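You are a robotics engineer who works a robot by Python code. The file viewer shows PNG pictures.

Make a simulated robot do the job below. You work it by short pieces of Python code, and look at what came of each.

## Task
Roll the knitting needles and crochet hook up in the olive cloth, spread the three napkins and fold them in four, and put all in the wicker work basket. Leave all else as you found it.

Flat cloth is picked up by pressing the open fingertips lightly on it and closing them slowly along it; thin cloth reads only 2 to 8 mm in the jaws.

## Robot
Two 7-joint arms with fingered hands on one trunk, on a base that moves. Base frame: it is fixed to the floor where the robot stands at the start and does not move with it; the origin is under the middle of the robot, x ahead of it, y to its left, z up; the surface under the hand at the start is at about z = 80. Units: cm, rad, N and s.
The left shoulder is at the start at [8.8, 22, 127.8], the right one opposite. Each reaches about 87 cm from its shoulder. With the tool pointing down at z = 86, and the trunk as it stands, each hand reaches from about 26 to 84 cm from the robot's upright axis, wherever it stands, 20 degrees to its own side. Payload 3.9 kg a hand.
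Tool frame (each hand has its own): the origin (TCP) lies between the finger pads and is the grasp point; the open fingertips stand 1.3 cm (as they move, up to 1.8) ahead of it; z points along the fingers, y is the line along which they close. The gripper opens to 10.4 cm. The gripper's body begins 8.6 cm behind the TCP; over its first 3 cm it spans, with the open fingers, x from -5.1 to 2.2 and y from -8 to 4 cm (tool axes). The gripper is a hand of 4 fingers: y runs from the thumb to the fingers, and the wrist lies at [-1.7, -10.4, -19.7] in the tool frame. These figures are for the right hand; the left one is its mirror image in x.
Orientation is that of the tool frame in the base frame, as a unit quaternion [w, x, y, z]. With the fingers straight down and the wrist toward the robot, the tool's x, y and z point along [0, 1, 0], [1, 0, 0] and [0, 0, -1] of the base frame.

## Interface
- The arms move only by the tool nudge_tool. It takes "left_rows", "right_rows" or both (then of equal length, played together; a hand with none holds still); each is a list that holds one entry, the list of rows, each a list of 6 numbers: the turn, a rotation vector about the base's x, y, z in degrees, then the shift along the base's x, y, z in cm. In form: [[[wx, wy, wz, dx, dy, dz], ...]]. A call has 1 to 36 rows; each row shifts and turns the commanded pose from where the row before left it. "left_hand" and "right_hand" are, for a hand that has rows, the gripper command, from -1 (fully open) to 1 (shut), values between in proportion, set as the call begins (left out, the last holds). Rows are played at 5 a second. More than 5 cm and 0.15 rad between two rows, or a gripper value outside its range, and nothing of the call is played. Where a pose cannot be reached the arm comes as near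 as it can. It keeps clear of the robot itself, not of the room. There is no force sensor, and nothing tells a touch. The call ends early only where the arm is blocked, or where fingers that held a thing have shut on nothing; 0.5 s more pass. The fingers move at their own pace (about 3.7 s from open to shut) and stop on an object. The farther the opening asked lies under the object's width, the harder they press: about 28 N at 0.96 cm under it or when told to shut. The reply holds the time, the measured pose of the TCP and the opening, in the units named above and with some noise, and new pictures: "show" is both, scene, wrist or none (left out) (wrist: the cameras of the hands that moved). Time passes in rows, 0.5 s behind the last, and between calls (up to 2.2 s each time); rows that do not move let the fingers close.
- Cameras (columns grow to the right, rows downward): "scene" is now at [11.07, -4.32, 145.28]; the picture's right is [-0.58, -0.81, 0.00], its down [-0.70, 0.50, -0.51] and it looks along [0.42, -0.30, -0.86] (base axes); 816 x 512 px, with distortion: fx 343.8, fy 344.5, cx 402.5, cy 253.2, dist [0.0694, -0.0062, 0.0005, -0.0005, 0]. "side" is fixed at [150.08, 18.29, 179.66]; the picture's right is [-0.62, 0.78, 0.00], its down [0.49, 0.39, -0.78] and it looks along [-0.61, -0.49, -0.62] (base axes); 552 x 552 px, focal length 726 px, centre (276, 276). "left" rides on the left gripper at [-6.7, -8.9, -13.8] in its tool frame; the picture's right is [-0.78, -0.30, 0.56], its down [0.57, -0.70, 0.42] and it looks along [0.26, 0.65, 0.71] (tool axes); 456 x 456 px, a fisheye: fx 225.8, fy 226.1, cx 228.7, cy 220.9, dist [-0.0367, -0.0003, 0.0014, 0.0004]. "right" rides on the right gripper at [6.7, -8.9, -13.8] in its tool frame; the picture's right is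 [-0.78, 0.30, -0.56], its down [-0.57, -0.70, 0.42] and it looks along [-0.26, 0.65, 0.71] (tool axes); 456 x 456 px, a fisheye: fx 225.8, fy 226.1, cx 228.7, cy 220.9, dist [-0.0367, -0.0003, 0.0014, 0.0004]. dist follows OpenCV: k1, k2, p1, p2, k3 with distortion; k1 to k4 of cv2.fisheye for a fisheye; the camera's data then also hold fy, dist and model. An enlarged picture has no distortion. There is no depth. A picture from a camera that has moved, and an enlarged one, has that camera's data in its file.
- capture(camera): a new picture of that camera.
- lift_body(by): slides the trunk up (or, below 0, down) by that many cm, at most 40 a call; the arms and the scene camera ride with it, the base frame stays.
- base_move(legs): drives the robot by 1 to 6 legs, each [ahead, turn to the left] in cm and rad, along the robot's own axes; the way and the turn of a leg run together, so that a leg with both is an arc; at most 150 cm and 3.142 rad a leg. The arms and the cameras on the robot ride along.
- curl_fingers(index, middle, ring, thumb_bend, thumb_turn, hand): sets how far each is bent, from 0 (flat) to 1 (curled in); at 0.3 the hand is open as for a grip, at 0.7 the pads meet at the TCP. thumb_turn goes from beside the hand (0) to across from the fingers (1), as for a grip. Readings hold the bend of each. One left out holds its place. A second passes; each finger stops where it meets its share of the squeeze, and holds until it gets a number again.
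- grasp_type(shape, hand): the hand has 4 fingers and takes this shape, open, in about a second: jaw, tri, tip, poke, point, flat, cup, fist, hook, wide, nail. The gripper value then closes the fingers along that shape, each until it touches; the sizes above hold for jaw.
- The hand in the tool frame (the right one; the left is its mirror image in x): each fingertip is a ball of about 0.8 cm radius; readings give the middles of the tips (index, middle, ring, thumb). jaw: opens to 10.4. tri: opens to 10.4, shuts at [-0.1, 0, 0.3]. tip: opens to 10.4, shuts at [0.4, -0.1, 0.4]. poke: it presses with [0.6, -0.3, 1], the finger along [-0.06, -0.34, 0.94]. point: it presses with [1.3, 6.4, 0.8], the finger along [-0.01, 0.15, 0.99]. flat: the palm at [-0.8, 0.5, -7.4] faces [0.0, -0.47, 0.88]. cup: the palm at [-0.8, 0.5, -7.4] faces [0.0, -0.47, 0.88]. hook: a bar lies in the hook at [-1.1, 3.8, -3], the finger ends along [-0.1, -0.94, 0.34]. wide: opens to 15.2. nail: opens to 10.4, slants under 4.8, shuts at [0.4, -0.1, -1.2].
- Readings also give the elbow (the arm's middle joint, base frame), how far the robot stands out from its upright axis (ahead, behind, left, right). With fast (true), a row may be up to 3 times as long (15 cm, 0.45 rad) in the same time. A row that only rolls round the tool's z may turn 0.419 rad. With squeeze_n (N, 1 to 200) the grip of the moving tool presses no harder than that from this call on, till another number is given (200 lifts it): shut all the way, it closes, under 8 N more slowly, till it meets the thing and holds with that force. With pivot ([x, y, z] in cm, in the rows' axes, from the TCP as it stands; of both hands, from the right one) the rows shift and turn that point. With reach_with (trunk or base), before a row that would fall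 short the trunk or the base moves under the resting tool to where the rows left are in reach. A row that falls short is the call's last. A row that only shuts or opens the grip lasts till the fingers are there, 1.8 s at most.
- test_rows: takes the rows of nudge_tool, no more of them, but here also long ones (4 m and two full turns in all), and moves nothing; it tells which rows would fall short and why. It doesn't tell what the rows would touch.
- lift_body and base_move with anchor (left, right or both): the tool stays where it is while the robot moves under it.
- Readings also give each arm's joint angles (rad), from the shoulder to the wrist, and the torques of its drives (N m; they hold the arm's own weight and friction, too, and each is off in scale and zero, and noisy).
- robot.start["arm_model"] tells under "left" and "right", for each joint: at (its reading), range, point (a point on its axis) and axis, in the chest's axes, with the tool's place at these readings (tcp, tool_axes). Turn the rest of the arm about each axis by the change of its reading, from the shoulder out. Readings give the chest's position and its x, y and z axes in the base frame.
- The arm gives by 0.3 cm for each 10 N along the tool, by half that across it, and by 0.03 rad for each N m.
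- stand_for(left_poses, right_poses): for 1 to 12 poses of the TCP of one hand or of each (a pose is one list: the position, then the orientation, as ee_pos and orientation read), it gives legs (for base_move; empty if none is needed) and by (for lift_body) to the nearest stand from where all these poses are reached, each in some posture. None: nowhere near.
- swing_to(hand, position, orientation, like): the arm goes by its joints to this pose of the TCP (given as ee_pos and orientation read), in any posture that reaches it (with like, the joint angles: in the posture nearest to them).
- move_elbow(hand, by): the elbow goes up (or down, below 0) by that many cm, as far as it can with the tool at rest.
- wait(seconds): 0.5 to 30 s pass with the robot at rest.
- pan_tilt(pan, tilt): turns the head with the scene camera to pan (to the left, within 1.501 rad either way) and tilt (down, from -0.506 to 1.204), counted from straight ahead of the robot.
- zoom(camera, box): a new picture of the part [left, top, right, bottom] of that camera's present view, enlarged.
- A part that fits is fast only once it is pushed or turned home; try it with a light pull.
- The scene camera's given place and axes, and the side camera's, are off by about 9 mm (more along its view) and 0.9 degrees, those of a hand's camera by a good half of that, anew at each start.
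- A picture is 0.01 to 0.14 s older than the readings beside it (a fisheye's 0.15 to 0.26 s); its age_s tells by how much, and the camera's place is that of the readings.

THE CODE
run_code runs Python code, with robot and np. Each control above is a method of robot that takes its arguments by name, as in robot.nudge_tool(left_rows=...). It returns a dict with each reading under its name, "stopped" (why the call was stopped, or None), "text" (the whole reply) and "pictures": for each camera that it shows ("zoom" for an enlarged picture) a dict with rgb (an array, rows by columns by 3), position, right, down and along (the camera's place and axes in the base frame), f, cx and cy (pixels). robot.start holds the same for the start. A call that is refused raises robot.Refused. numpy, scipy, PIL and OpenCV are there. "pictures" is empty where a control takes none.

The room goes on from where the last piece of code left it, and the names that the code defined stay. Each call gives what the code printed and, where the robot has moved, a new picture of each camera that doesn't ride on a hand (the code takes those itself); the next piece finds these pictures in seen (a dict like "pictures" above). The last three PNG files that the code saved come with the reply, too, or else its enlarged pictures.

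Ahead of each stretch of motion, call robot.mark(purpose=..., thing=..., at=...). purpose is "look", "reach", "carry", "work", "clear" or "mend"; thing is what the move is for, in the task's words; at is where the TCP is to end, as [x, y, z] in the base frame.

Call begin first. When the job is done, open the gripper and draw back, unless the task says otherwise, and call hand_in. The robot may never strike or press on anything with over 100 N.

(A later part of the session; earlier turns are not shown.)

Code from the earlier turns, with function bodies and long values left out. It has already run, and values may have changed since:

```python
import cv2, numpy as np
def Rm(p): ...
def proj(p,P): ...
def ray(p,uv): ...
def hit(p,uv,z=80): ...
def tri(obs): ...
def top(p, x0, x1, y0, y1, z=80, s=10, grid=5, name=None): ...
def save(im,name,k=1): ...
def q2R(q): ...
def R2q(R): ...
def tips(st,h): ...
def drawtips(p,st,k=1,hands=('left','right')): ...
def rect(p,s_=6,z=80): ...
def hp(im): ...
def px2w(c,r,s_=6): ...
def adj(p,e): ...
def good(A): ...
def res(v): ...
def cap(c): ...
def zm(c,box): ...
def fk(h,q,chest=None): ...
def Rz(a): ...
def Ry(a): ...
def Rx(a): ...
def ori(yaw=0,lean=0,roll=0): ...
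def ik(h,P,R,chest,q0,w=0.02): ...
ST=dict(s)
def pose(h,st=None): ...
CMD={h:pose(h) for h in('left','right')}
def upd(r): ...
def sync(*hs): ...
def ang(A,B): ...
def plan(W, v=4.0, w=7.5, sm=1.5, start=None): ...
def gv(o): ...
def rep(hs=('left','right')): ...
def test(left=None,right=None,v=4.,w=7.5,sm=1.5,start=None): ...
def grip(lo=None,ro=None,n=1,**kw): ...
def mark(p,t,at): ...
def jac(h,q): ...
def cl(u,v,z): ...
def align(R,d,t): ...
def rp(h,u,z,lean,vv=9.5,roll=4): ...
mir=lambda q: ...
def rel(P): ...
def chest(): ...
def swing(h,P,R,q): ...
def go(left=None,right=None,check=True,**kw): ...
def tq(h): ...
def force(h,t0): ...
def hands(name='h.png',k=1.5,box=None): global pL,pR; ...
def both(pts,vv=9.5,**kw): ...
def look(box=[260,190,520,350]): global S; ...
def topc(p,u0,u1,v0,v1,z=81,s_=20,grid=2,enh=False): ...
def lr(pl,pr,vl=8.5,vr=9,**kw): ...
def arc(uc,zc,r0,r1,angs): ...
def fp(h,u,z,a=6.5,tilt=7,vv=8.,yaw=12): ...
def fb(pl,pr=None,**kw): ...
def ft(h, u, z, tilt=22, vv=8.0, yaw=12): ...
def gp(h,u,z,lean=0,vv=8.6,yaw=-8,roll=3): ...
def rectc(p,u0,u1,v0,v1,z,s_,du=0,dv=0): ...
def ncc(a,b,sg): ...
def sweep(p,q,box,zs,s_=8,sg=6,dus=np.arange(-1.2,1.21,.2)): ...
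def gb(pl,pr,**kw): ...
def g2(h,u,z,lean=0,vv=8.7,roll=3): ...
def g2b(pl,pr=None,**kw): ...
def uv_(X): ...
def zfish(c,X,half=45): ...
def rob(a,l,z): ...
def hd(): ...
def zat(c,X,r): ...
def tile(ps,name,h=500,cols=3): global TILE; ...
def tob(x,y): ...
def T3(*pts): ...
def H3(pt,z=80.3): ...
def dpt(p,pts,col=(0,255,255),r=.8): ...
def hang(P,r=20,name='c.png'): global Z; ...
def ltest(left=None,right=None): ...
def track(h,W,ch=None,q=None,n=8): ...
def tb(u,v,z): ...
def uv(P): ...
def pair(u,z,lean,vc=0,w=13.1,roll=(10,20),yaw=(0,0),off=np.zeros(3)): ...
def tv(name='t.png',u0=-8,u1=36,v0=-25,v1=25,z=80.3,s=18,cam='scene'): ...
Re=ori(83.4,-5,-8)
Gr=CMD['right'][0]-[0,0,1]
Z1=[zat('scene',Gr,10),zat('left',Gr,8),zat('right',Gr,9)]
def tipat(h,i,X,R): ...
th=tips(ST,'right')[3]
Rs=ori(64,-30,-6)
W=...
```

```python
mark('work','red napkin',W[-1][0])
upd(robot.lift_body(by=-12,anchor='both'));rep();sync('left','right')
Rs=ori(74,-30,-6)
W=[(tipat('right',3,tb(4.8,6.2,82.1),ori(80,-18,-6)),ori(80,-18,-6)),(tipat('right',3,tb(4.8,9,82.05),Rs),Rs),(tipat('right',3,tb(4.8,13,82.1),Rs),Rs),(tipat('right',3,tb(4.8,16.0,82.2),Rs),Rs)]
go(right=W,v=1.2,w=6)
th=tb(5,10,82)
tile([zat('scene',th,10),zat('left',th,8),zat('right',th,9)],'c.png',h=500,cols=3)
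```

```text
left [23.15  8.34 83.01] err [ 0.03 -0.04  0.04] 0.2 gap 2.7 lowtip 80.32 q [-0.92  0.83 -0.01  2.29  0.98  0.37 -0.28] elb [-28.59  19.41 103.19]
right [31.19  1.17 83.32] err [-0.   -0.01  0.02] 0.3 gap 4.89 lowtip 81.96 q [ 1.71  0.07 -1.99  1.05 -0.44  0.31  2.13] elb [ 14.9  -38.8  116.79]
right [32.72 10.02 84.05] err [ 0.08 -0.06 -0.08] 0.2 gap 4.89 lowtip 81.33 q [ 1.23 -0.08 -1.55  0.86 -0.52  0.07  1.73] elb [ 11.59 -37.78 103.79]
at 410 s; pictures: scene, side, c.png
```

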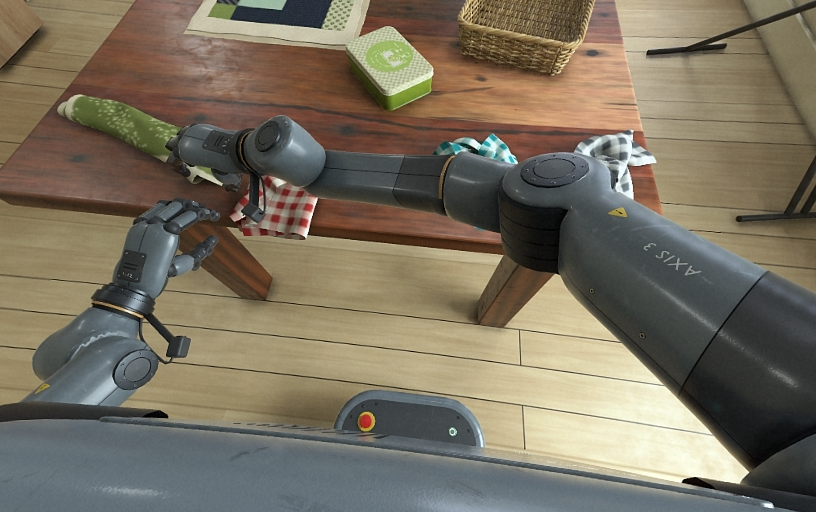

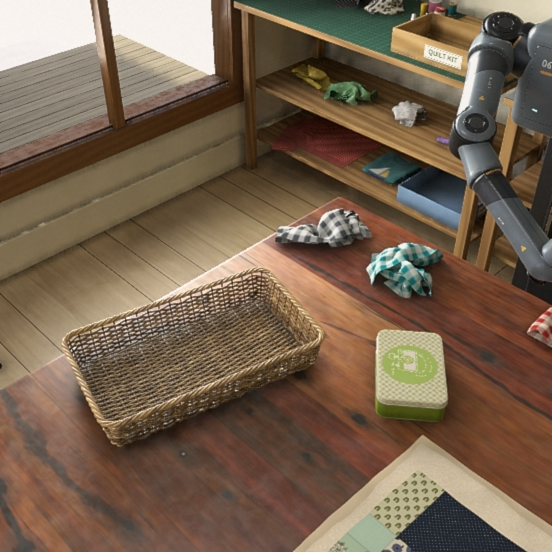

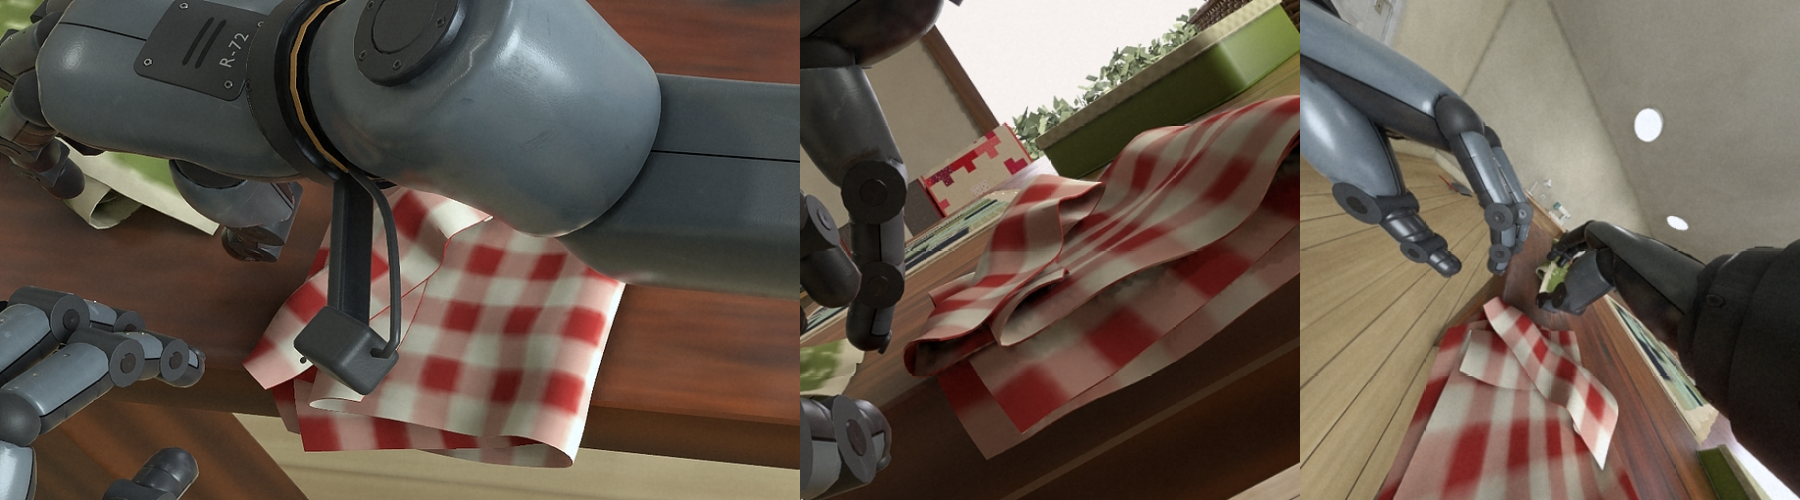

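```python
Pr=tb(6,-4,93);Rr=ori(70,-10,0)
mark('clear','red napkin',Pr)
go(right=[(CMD['right'][0]+[0,-1,5],Rs),(Pr,Rr)],v=3.5)
tv(u0=-6,u1=18,v0=-5,v1=22,s=30,z=81)
th=tb(5,10,82)
tile([zat('scene',th,9),zat('left',th,7),zat('right',th,10)],'c.png',h=560,cols=3)
```

```text
right [ 30.77 -12.71  93.01] err [-0.03 -0.05  0.01] 0.2 gap 4.89 lowtip 91.37 q [ 1.86  0.66 -2.01  1.66 -0.4   0.2   2.24] elb [ 13.01 -53.5  125.92]
at 412 s; pictures: scene, side, t.png
```

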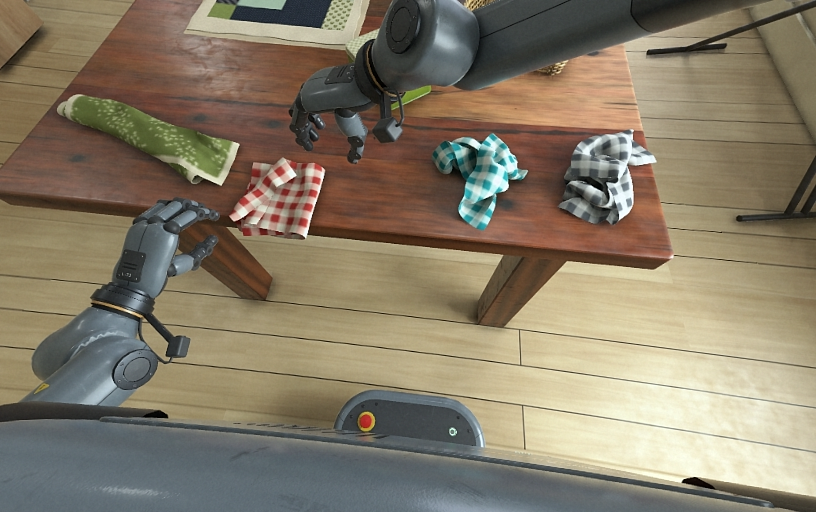

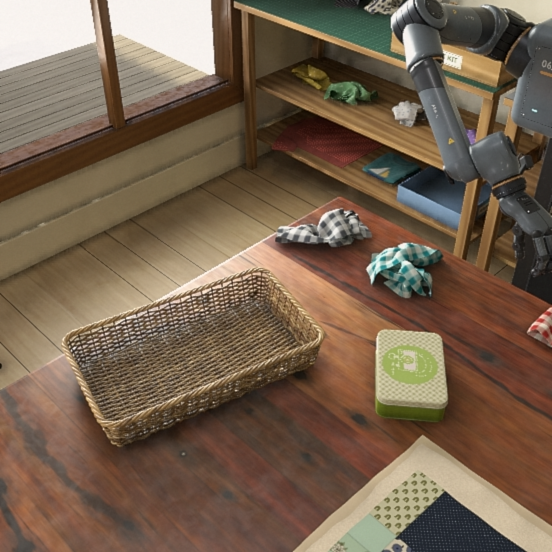

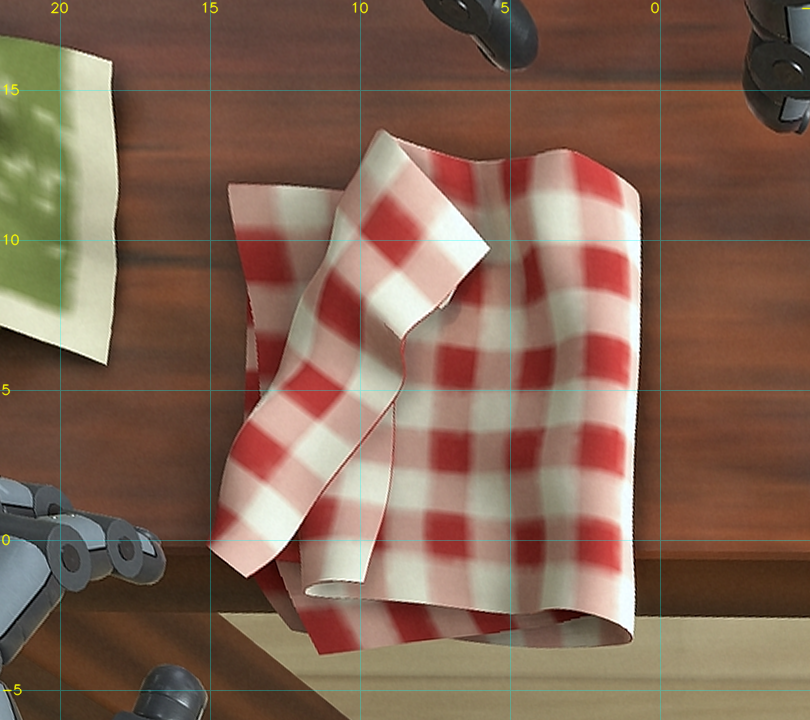

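```python
th=tb(7,8,82)
tile([zat('scene',th,7),zat('left',th,6),zat('right',th,8),zat('side',tb(10,0,82),8)],'c.png',h=640,cols=2)
```

```text
at 412 s; pictures: c.png
```

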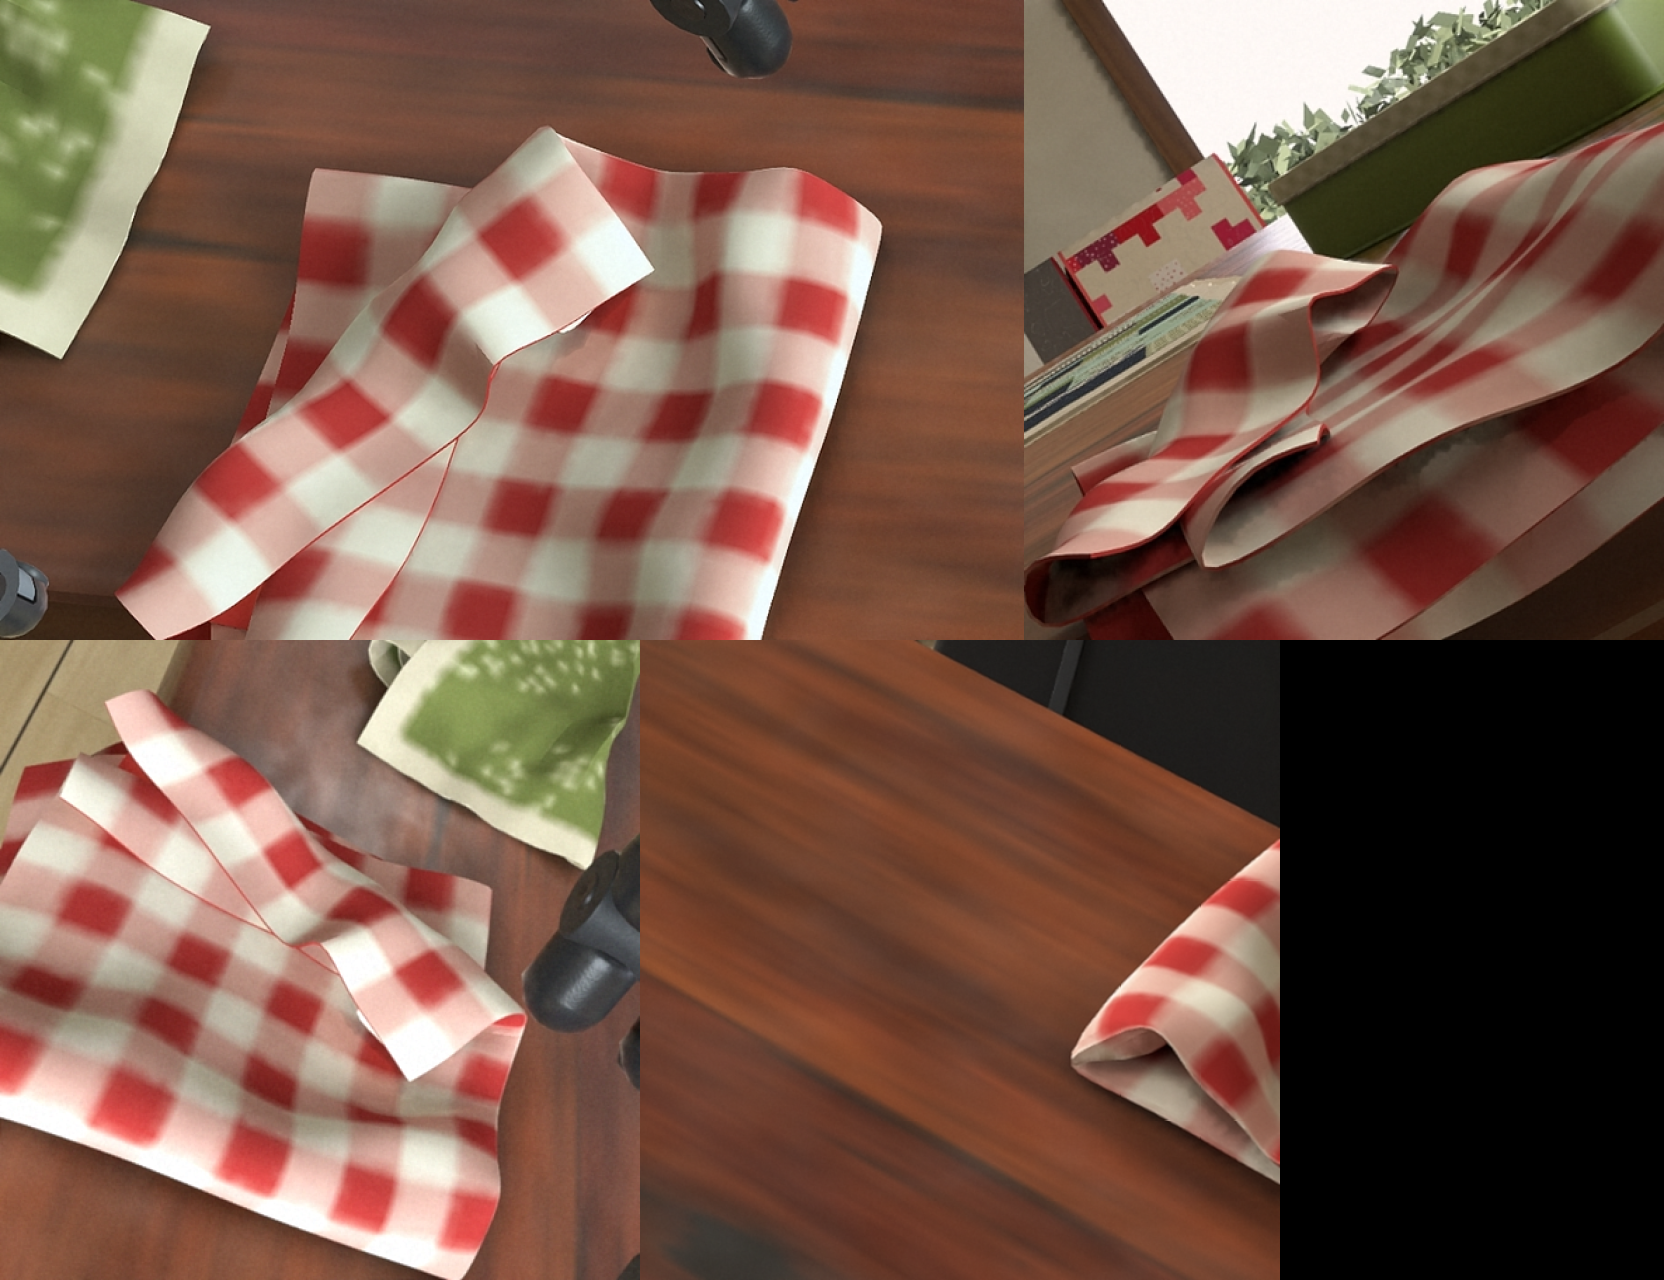

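```python
for n,a in dict(tip=((653,269),(1397,268),(410,1080)),apex=((547,128),(524,1015)),kink=((497,365),(1311,302),(322,942)),sq=((522,238),(428,978)),m1=((710,300),(360,1205)),m2=((565,405),(297,1008)),m3=((680,415),(272,1078)),nearO=((163,640),(106,701)),farL=((315,170),(491,886))).items():
    try:
        r=T3(*a);print(n,uv(r[0]),r[1])
    except Exception as e:print(n,e)
```

```text
tip [ 9.36  5.35 81.79] [0.21, 0.22, 0.19]
apex [12.61  8.58 82.29] [0.09, 0.09]
kink [ 5.89  7.83 82.44] [0.21, 0.17, 0.16]
sq [ 9.29  8.24 82.35] [0.06, 0.06]
m1 [11.9   5.52 76.19] [0.87, 0.87]
m2 [ 6.61  7.34 79.91] [0.1, 0.1]
m3 [ 6.06  4.29 80.68] [0.1, 0.1]
nearO [ -2.63 -12.71 104.39] [0.0, 0.0]
farL [11.82 14.34 81.16] [0.13, 0.13]
at 412 s; pictures: none, as the robot has not moved
```

```python
Rf=ori(83.4,-6,4);Gr=tb(4.6,2.0,81.7)
mark('mend','red napkin',Gr)
go(right=[(Gr+[0,0,4],Rf),(Gr+[0,0,1.2],Rf),(Gr,Rf)],v=[3,1.5,.8],ro=3.6)
Z1=[zat('scene',Gr,8),zat('left',Gr,6),zat('right',Gr,8)]
print([uv(t) for t in tips(ST,'right')])
tile(Z1,'c.png',h=500,cols=3)
```

```text
right [30.13 -6.6  81.86] err [ 0.03 -0.06  0.16] 0.1 gap 3.6 lowtip 80.45 q [ 1.58  0.3  -1.94  1.2  -0.35  0.45  1.96] elb [ 15.59 -46.   115.  ]
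[array([ 3.72,  4.52, 81.76]), array([ 5.67,  4.53, 81.7 ]), array([ 7.78,  4.59, 81.82]), array([ 4.62, -0.59, 81.25])]
at 415 s; pictures: scene, side, c.png
```

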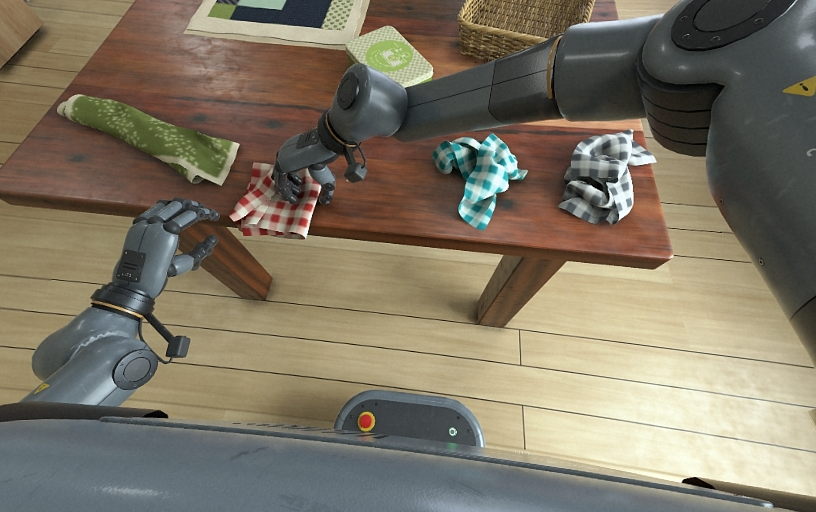

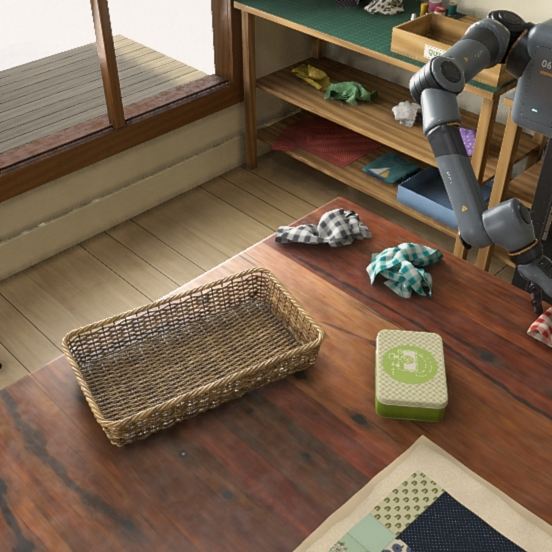

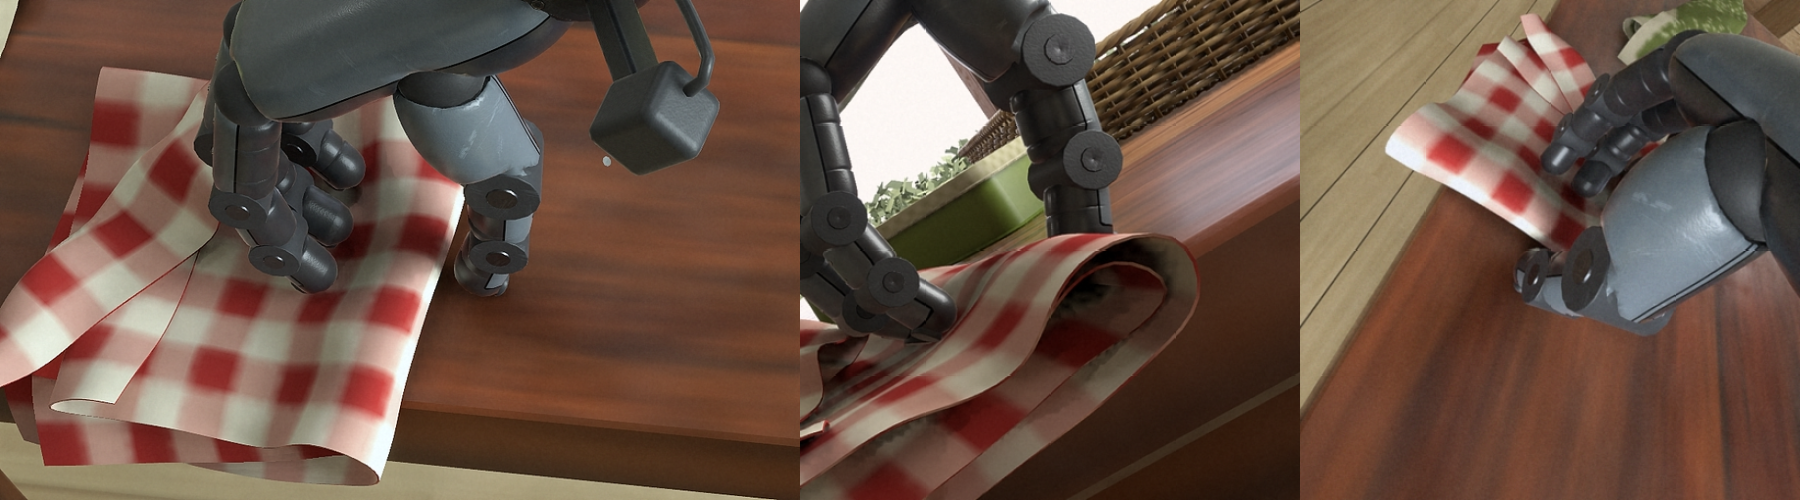

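```python
grip(ro=0,n=8,squeeze_n=10)
Z1=[zat('left',Gr,6)]
print(np.array(ST['right_fingertips']))
Rh=ori(83.4,0,2);Ph=tb(5.5,11,96.5)
mark('mend','red napkin',Ph)
go(right=[(tb(4.8,3,86),Rf),(tb(5.2,7,92),Rh),(Ph,Rh)],v=2.2,post=2)
c=Ph-[0,0,8]
tile(Z1+[zat('scene',c,11),zat('left',c,10),zat('right',c,10)],'c.png',h=600,cols=2)
```

```text
right [30.15 -6.55 81.91] err [ 0.05 -0.01  0.21] 0.3 gap 0.0 lowtip 80.56 q [ 1.58  0.3  -1.94  1.2  -0.35  0.45  1.96] elb [ 15.61 -46.08 115.  ]
[[ 0.75  0.2   0.39]
 [-1.07  0.43  0.46]
 [-2.85  0.12  0.13]
 [ 0.03 -1.32  0.42]]
right [32.05  2.24 96.49] err [ 0.02 -0.05 -0.01] 0.3 gap 0.0 lowtip 95.19 q [ 1.95  0.05 -1.98  0.86 -0.23  0.75  2.23] elb [ 13.41 -35.9  122.99]
at 422 s; pictures: scene, side, c.png
```

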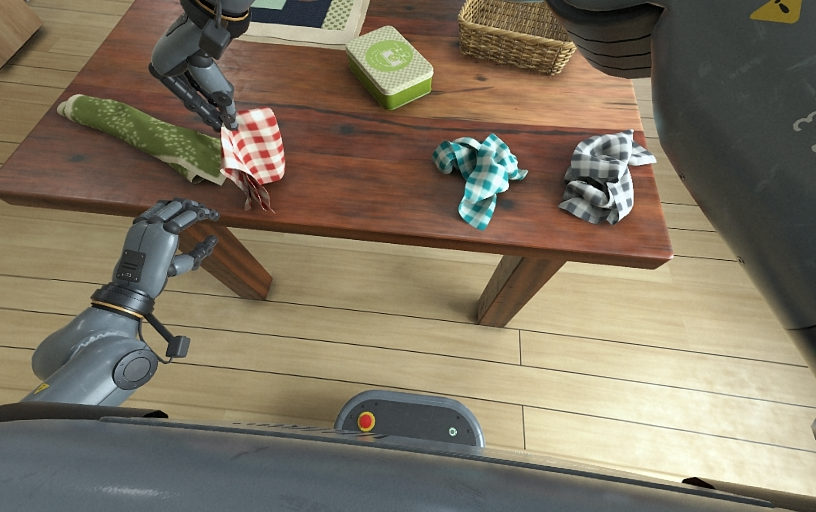

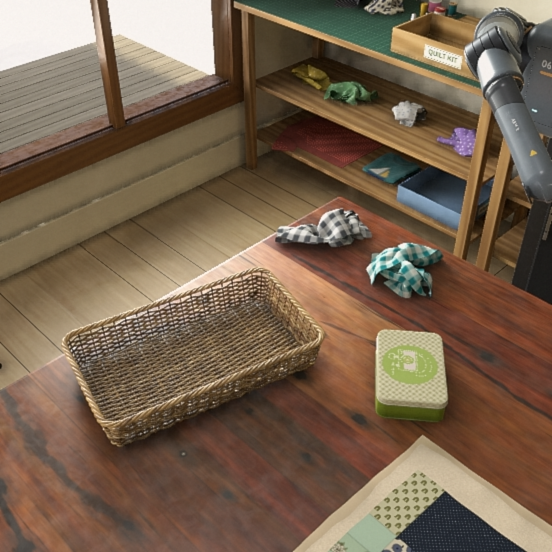

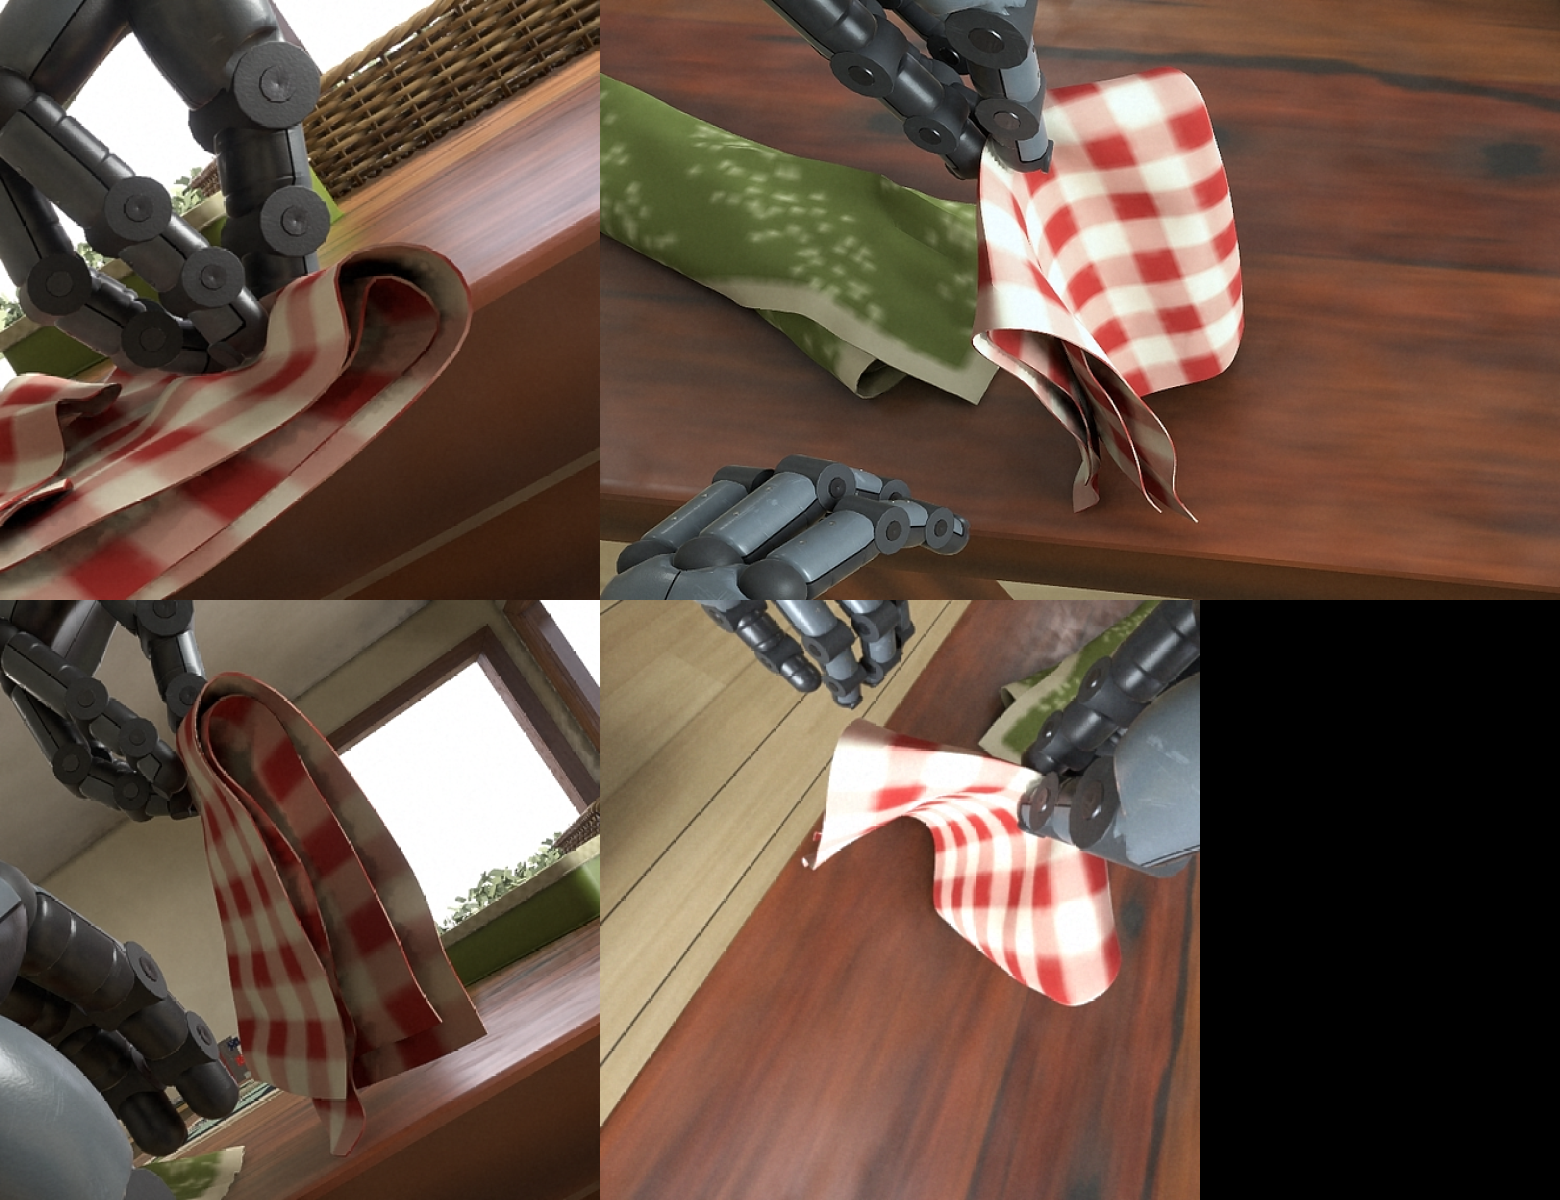

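```python
mark('work','red napkin',tb(6,-1,82.6))
go(right=[(tb(6,10.5,93.5),ori(83.4,-15,2)),(tb(6,6,88),ori(83.4,-25,2)),(tb(6,2,84.3),ori(83.4,-32,3)),(tb(6,-1,82.6),ori(83.4,-34,3))],v=1.8)
c=tb(6,6,82)
tile([zat('scene',c,11),zat('left',c,9),zat('right',c,10)],'c.png',h=520,cols=3)
```

```text
right [31.16 -9.77 82.56] err [ 0.01 -0.09 -0.04] 0.3 gap 0.0 lowtip 80.68 q [ 1.02  0.49 -1.46  1.3  -0.32  0.5   1.36] elb [ 10.2 -55.2 102.1]
at 425 s; pictures: scene, side, c.png
```

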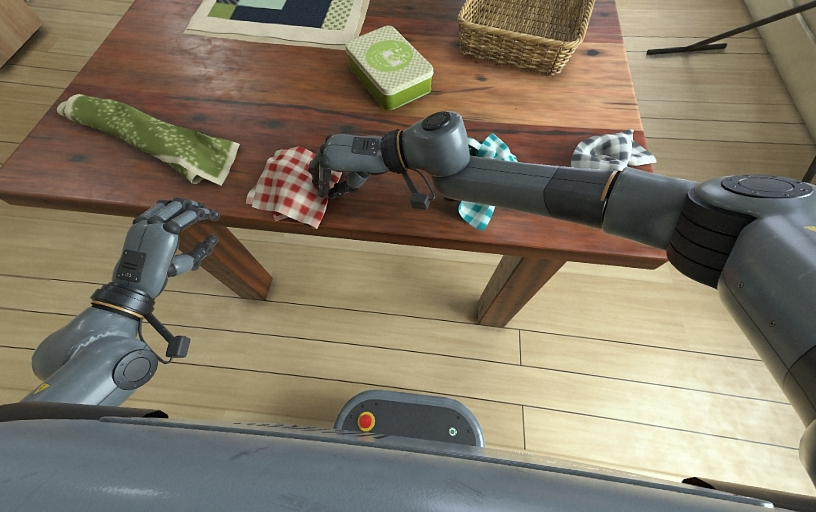

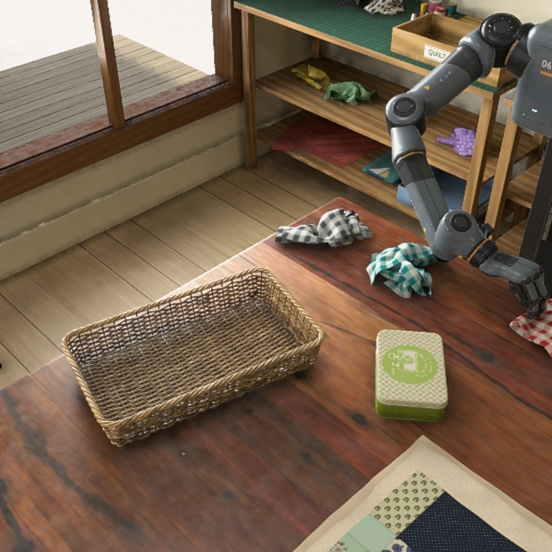

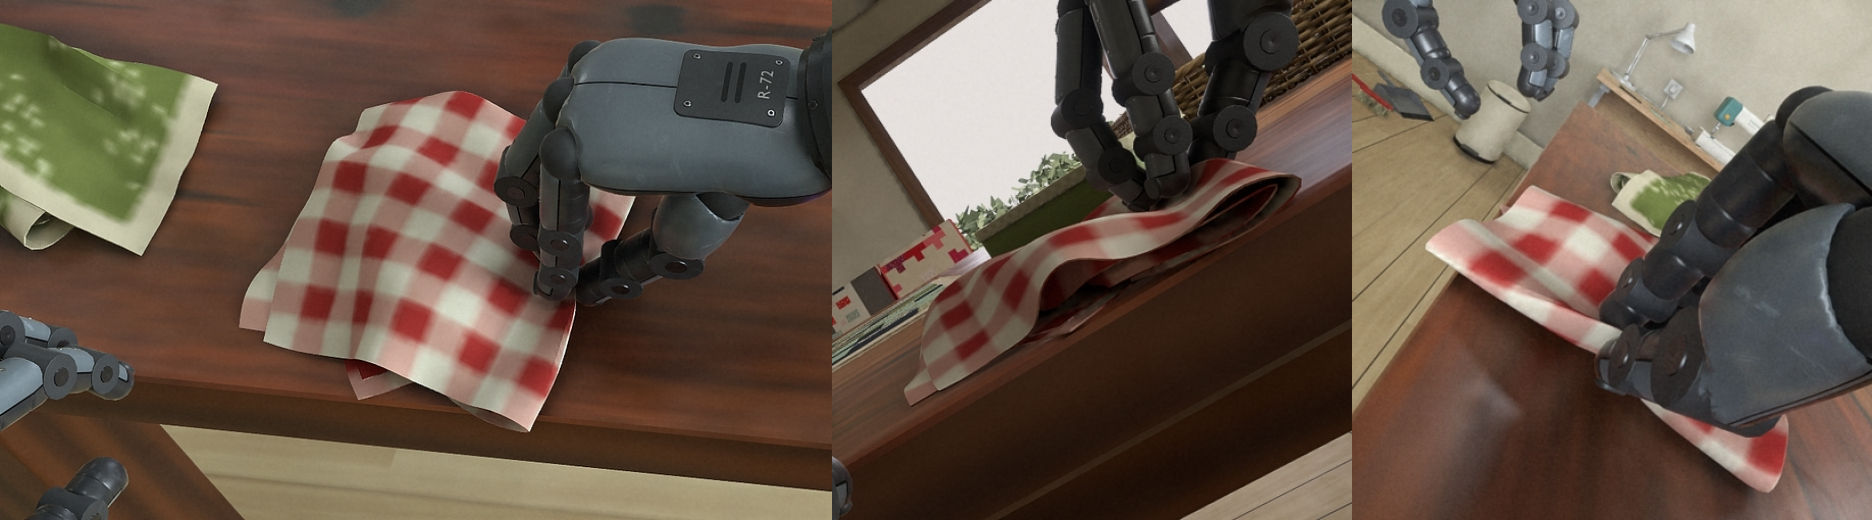

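```python
tv(u0=-6,u1=20,v0=-8,v1=20,s=28,z=81)
tile([zat('left',tb(3,7,81),5),zat('side',tb(10,-2,81),8)],'c.png',h=700,cols=3)
```

```text
at 425 s; pictures: t.png, c.png
```

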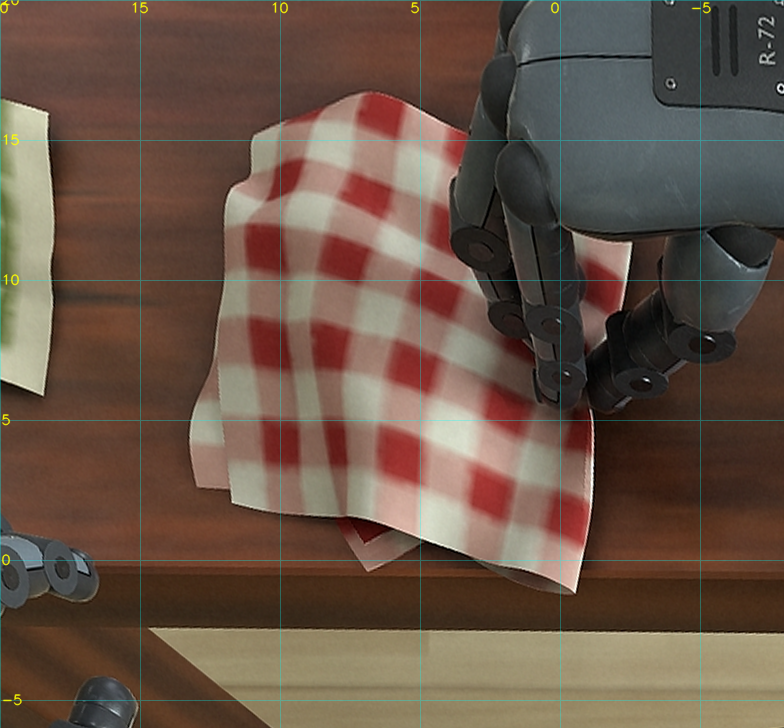

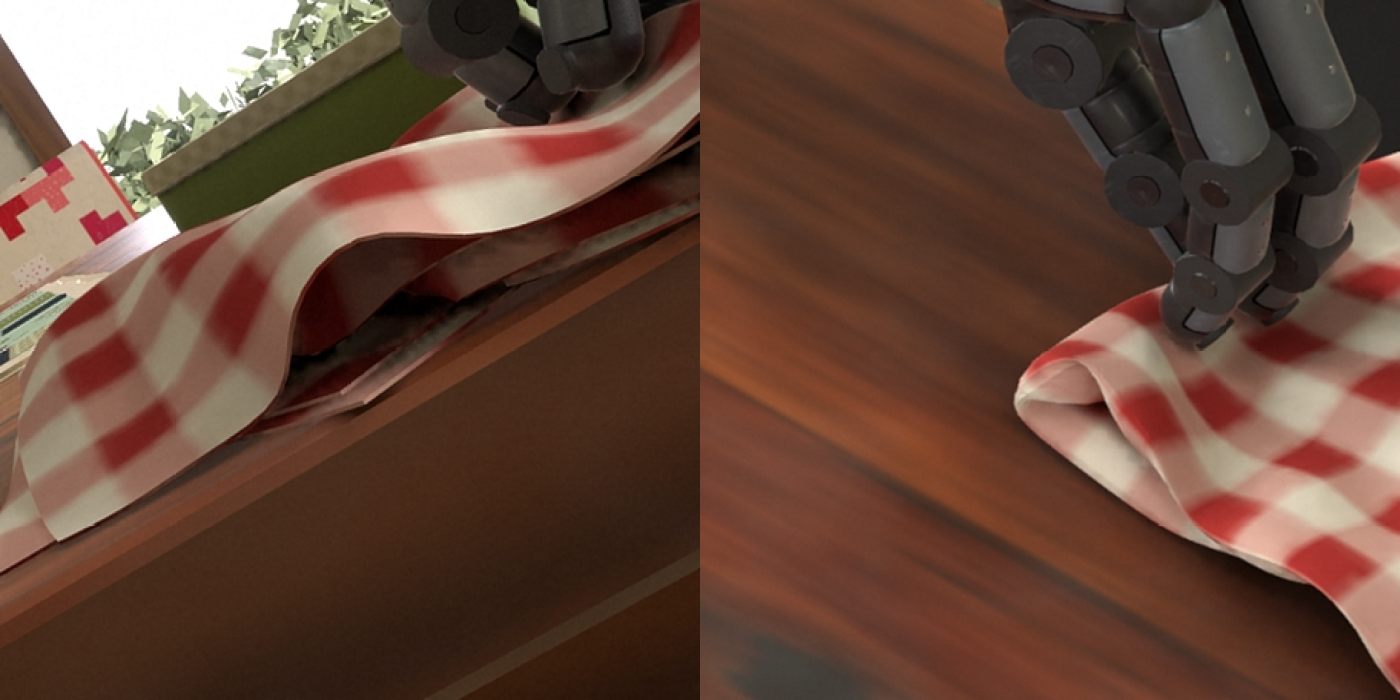

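```python
for vc,yaw in((5,0),(4,8),(3,8)):
    Rw=[(tb(5,2,90),ori(70,-20,2)),(tb(1,vc,96.5),ori(35,-10,2)),(tb(-4.5,vc,95.5),ori(yaw-3,-5,4)),(tb(-4.5,vc,87),ori(yaw-3,0,4)),(tb(3,vc,84.3),ori(yaw-3,3,4)),(tb(10.3,vc,82.4),ori(yaw-3,5,4))]
    print(vc,yaw);ltest(right=Rw+[(tb(15,vc,86),None)],left=[(tb(-8,22,86),None)]*7)
```

```text
5 0
every row is in reach
left fingertips at the last pose, as now bent (base frame): [[21.2, 13.6, 87.5], [21.7, 15.6, 87.3], [22.0, 17.6, 87.4], [18.7, 14.9, 84.1]]
right fingertips at the last pose, as now bent (base frame): [[41.0, -4.1, 85.6], [41.2, -5.9, 85.3], [40.6, -7.7, 85.7], [39.5, -4.7, 85.7]]
4 8
every row is in reach
left fingertips at the last pose, as now bent (base frame): [[21.2, 13.6, 87.5], [21.7, 15.6, 87.3], [22.0, 17.6, 87.4], [18.7, 14.9, 84.1]]
right fingertips at the last pose, as now bent (base frame): [[40.8, -5.1, 85.6], [41.2, -6.8, 85.3], [40.9, -8.7, 85.7], [39.4, -5.9, 85.7]]
3 8
every row is in reach
left fingertips at the last pose, as now bent (base frame): [[21.2, 13.6, 87.5], [21.7, 15.6, 87.3], [22.0, 17.6, 87.4], [18.7, 14.9, 84.1]]
right fingertips at the last pose, as now bent (base frame): [[40.7, -6.1, 85.6], [41.1, -7.8, 85.3], [40.8, -9.7, 85.7], [39.3, -6.9, 85.7]]
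at 425 s; pictures: scene, side
```

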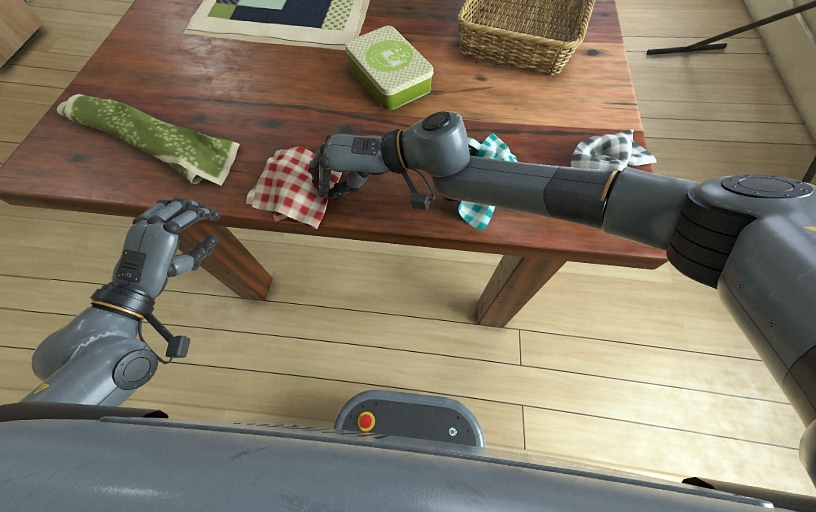

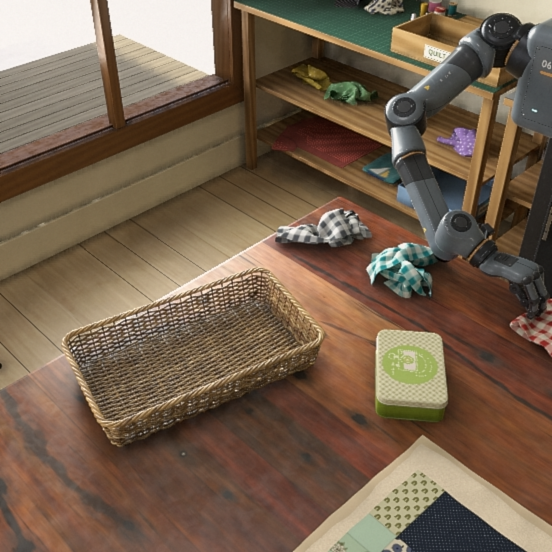

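```python
vc=6;y_=-6
Rw=[(tb(5,2,90),ori(70,-20,2)),(tb(1,vc-1,96.5),ori(35,-10,2)),(tb(-4.5,vc,95),ori(y_,-5,4)),(tb(-4.5,vc,87),ori(y_,0,4)),(tb(3,vc,84.2),ori(y_,3,4)),(tb(10.3,vc,82.5),ori(y_,5,4))]
L=[(tb(-6,20,85),None),(tb(-7,23,86),None)]+[None]*4
mark('mend','red napkin',Rw[-1][0])
go(right=Rw,left=L,v=[3,3,3,3,2,1.6],sm=2)
tv(u0=-6,u1=20,v0=-8,v1=20,s=24,z=81)
c=tb(4,5,82)
tile([zat('left',c,9),zat('right',c,9)],'c.png',h=600,cols=3)
```

```text
left [20.97 15.66 86.  ] err [-0.02  0.01  0.  ] 0.3 gap 2.7 lowtip 83.31 q [-1.13  1.04  0.16  2.22  0.95  0.57 -0.02] elb [-28.21  22.41 110.61]
right [36.31 -3.35 82.45] err [ 0.09 -0.13 -0.05] 0.2 gap 0.0 lowtip 80.92 q [ 1.52 -0.04 -1.63  1.16  0.96 -1.18  1.76] elb [ 13.79 -36.8  111.5 ]
at 432 s; pictures: scene, side, t.png, c.png
```

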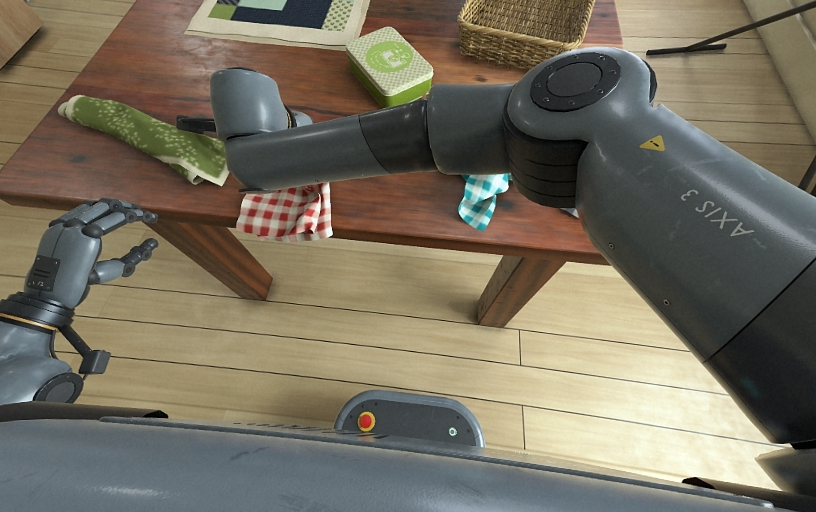

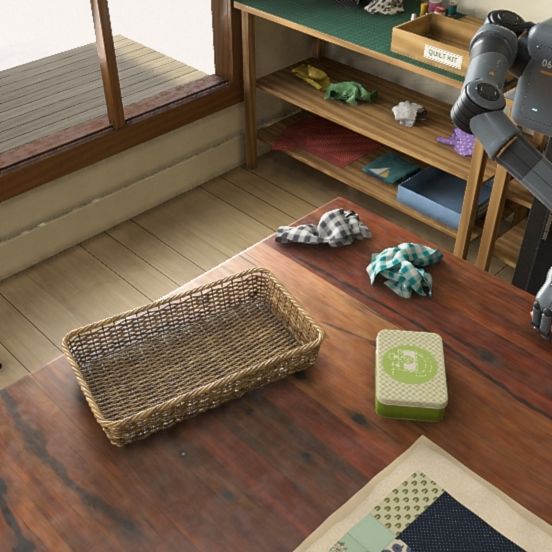

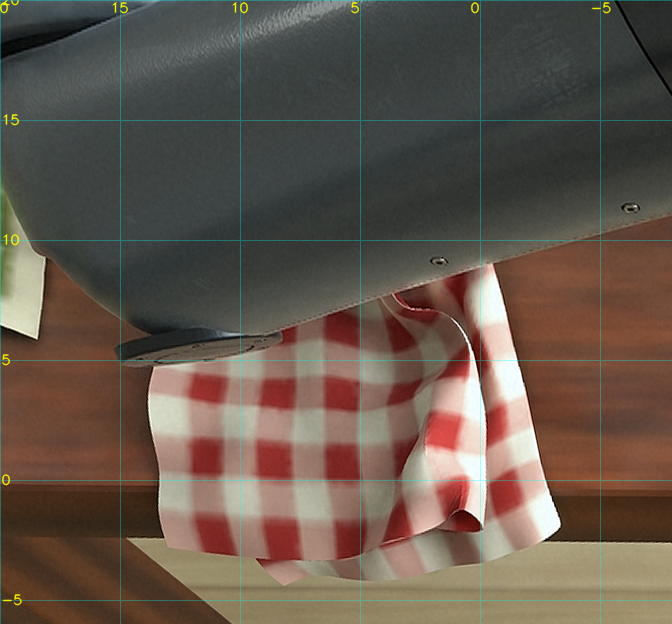

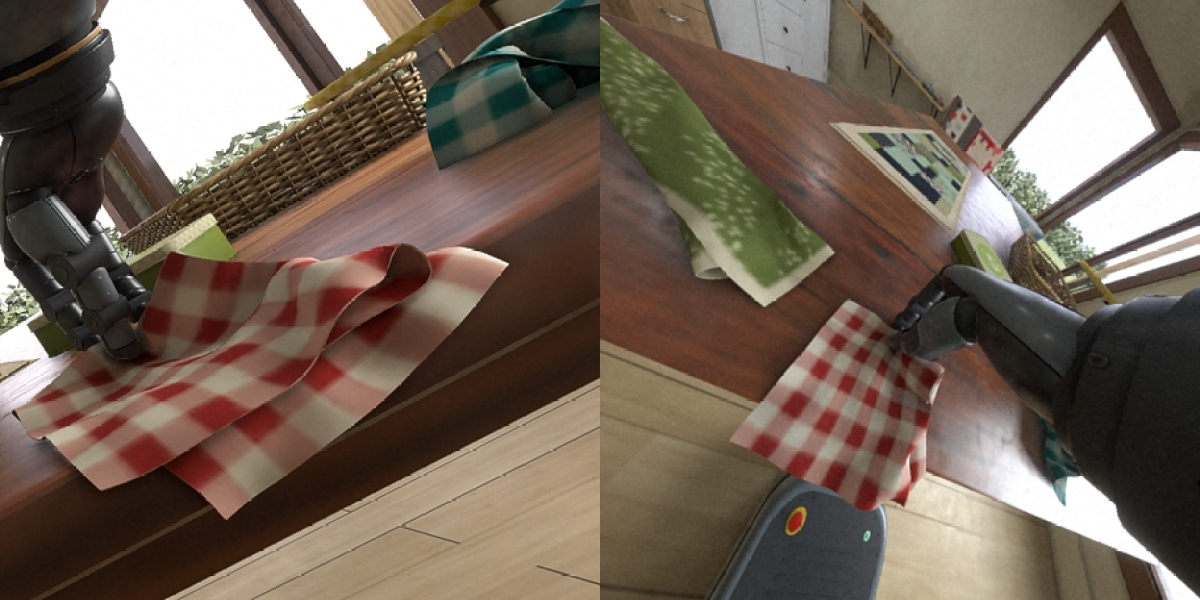

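```python
mark('clear','red napkin',tb(10,-8,94))
go(right=[(tb(11,6,82.9),None)],ro=4,v=.3,post=1,quiet=True)
go(right=[(tb(12.5,5,87.5),None),(tb(12,-10,93),ori(20,0,4))],v=[2,3.5])
tv(u0=-6,u1=20,v0=-8,v1=20,s=24,z=81)
c=tb(4,5,82)
tile([zat('left',c,9),zat('right',c,9)],'c.png',h=600,cols=3)
```

```text
right [ 36.1  -19.37  93.02] err [ 0.03 -0.06  0.02] 0.1 gap 3.87 lowtip 91.69 q [ 1.56  0.73 -1.57  1.91  0.95 -0.96  1.34] elb [ 13.   -57.3  119.01]
at 436 s; pictures: scene, side, t.png, c.png
```

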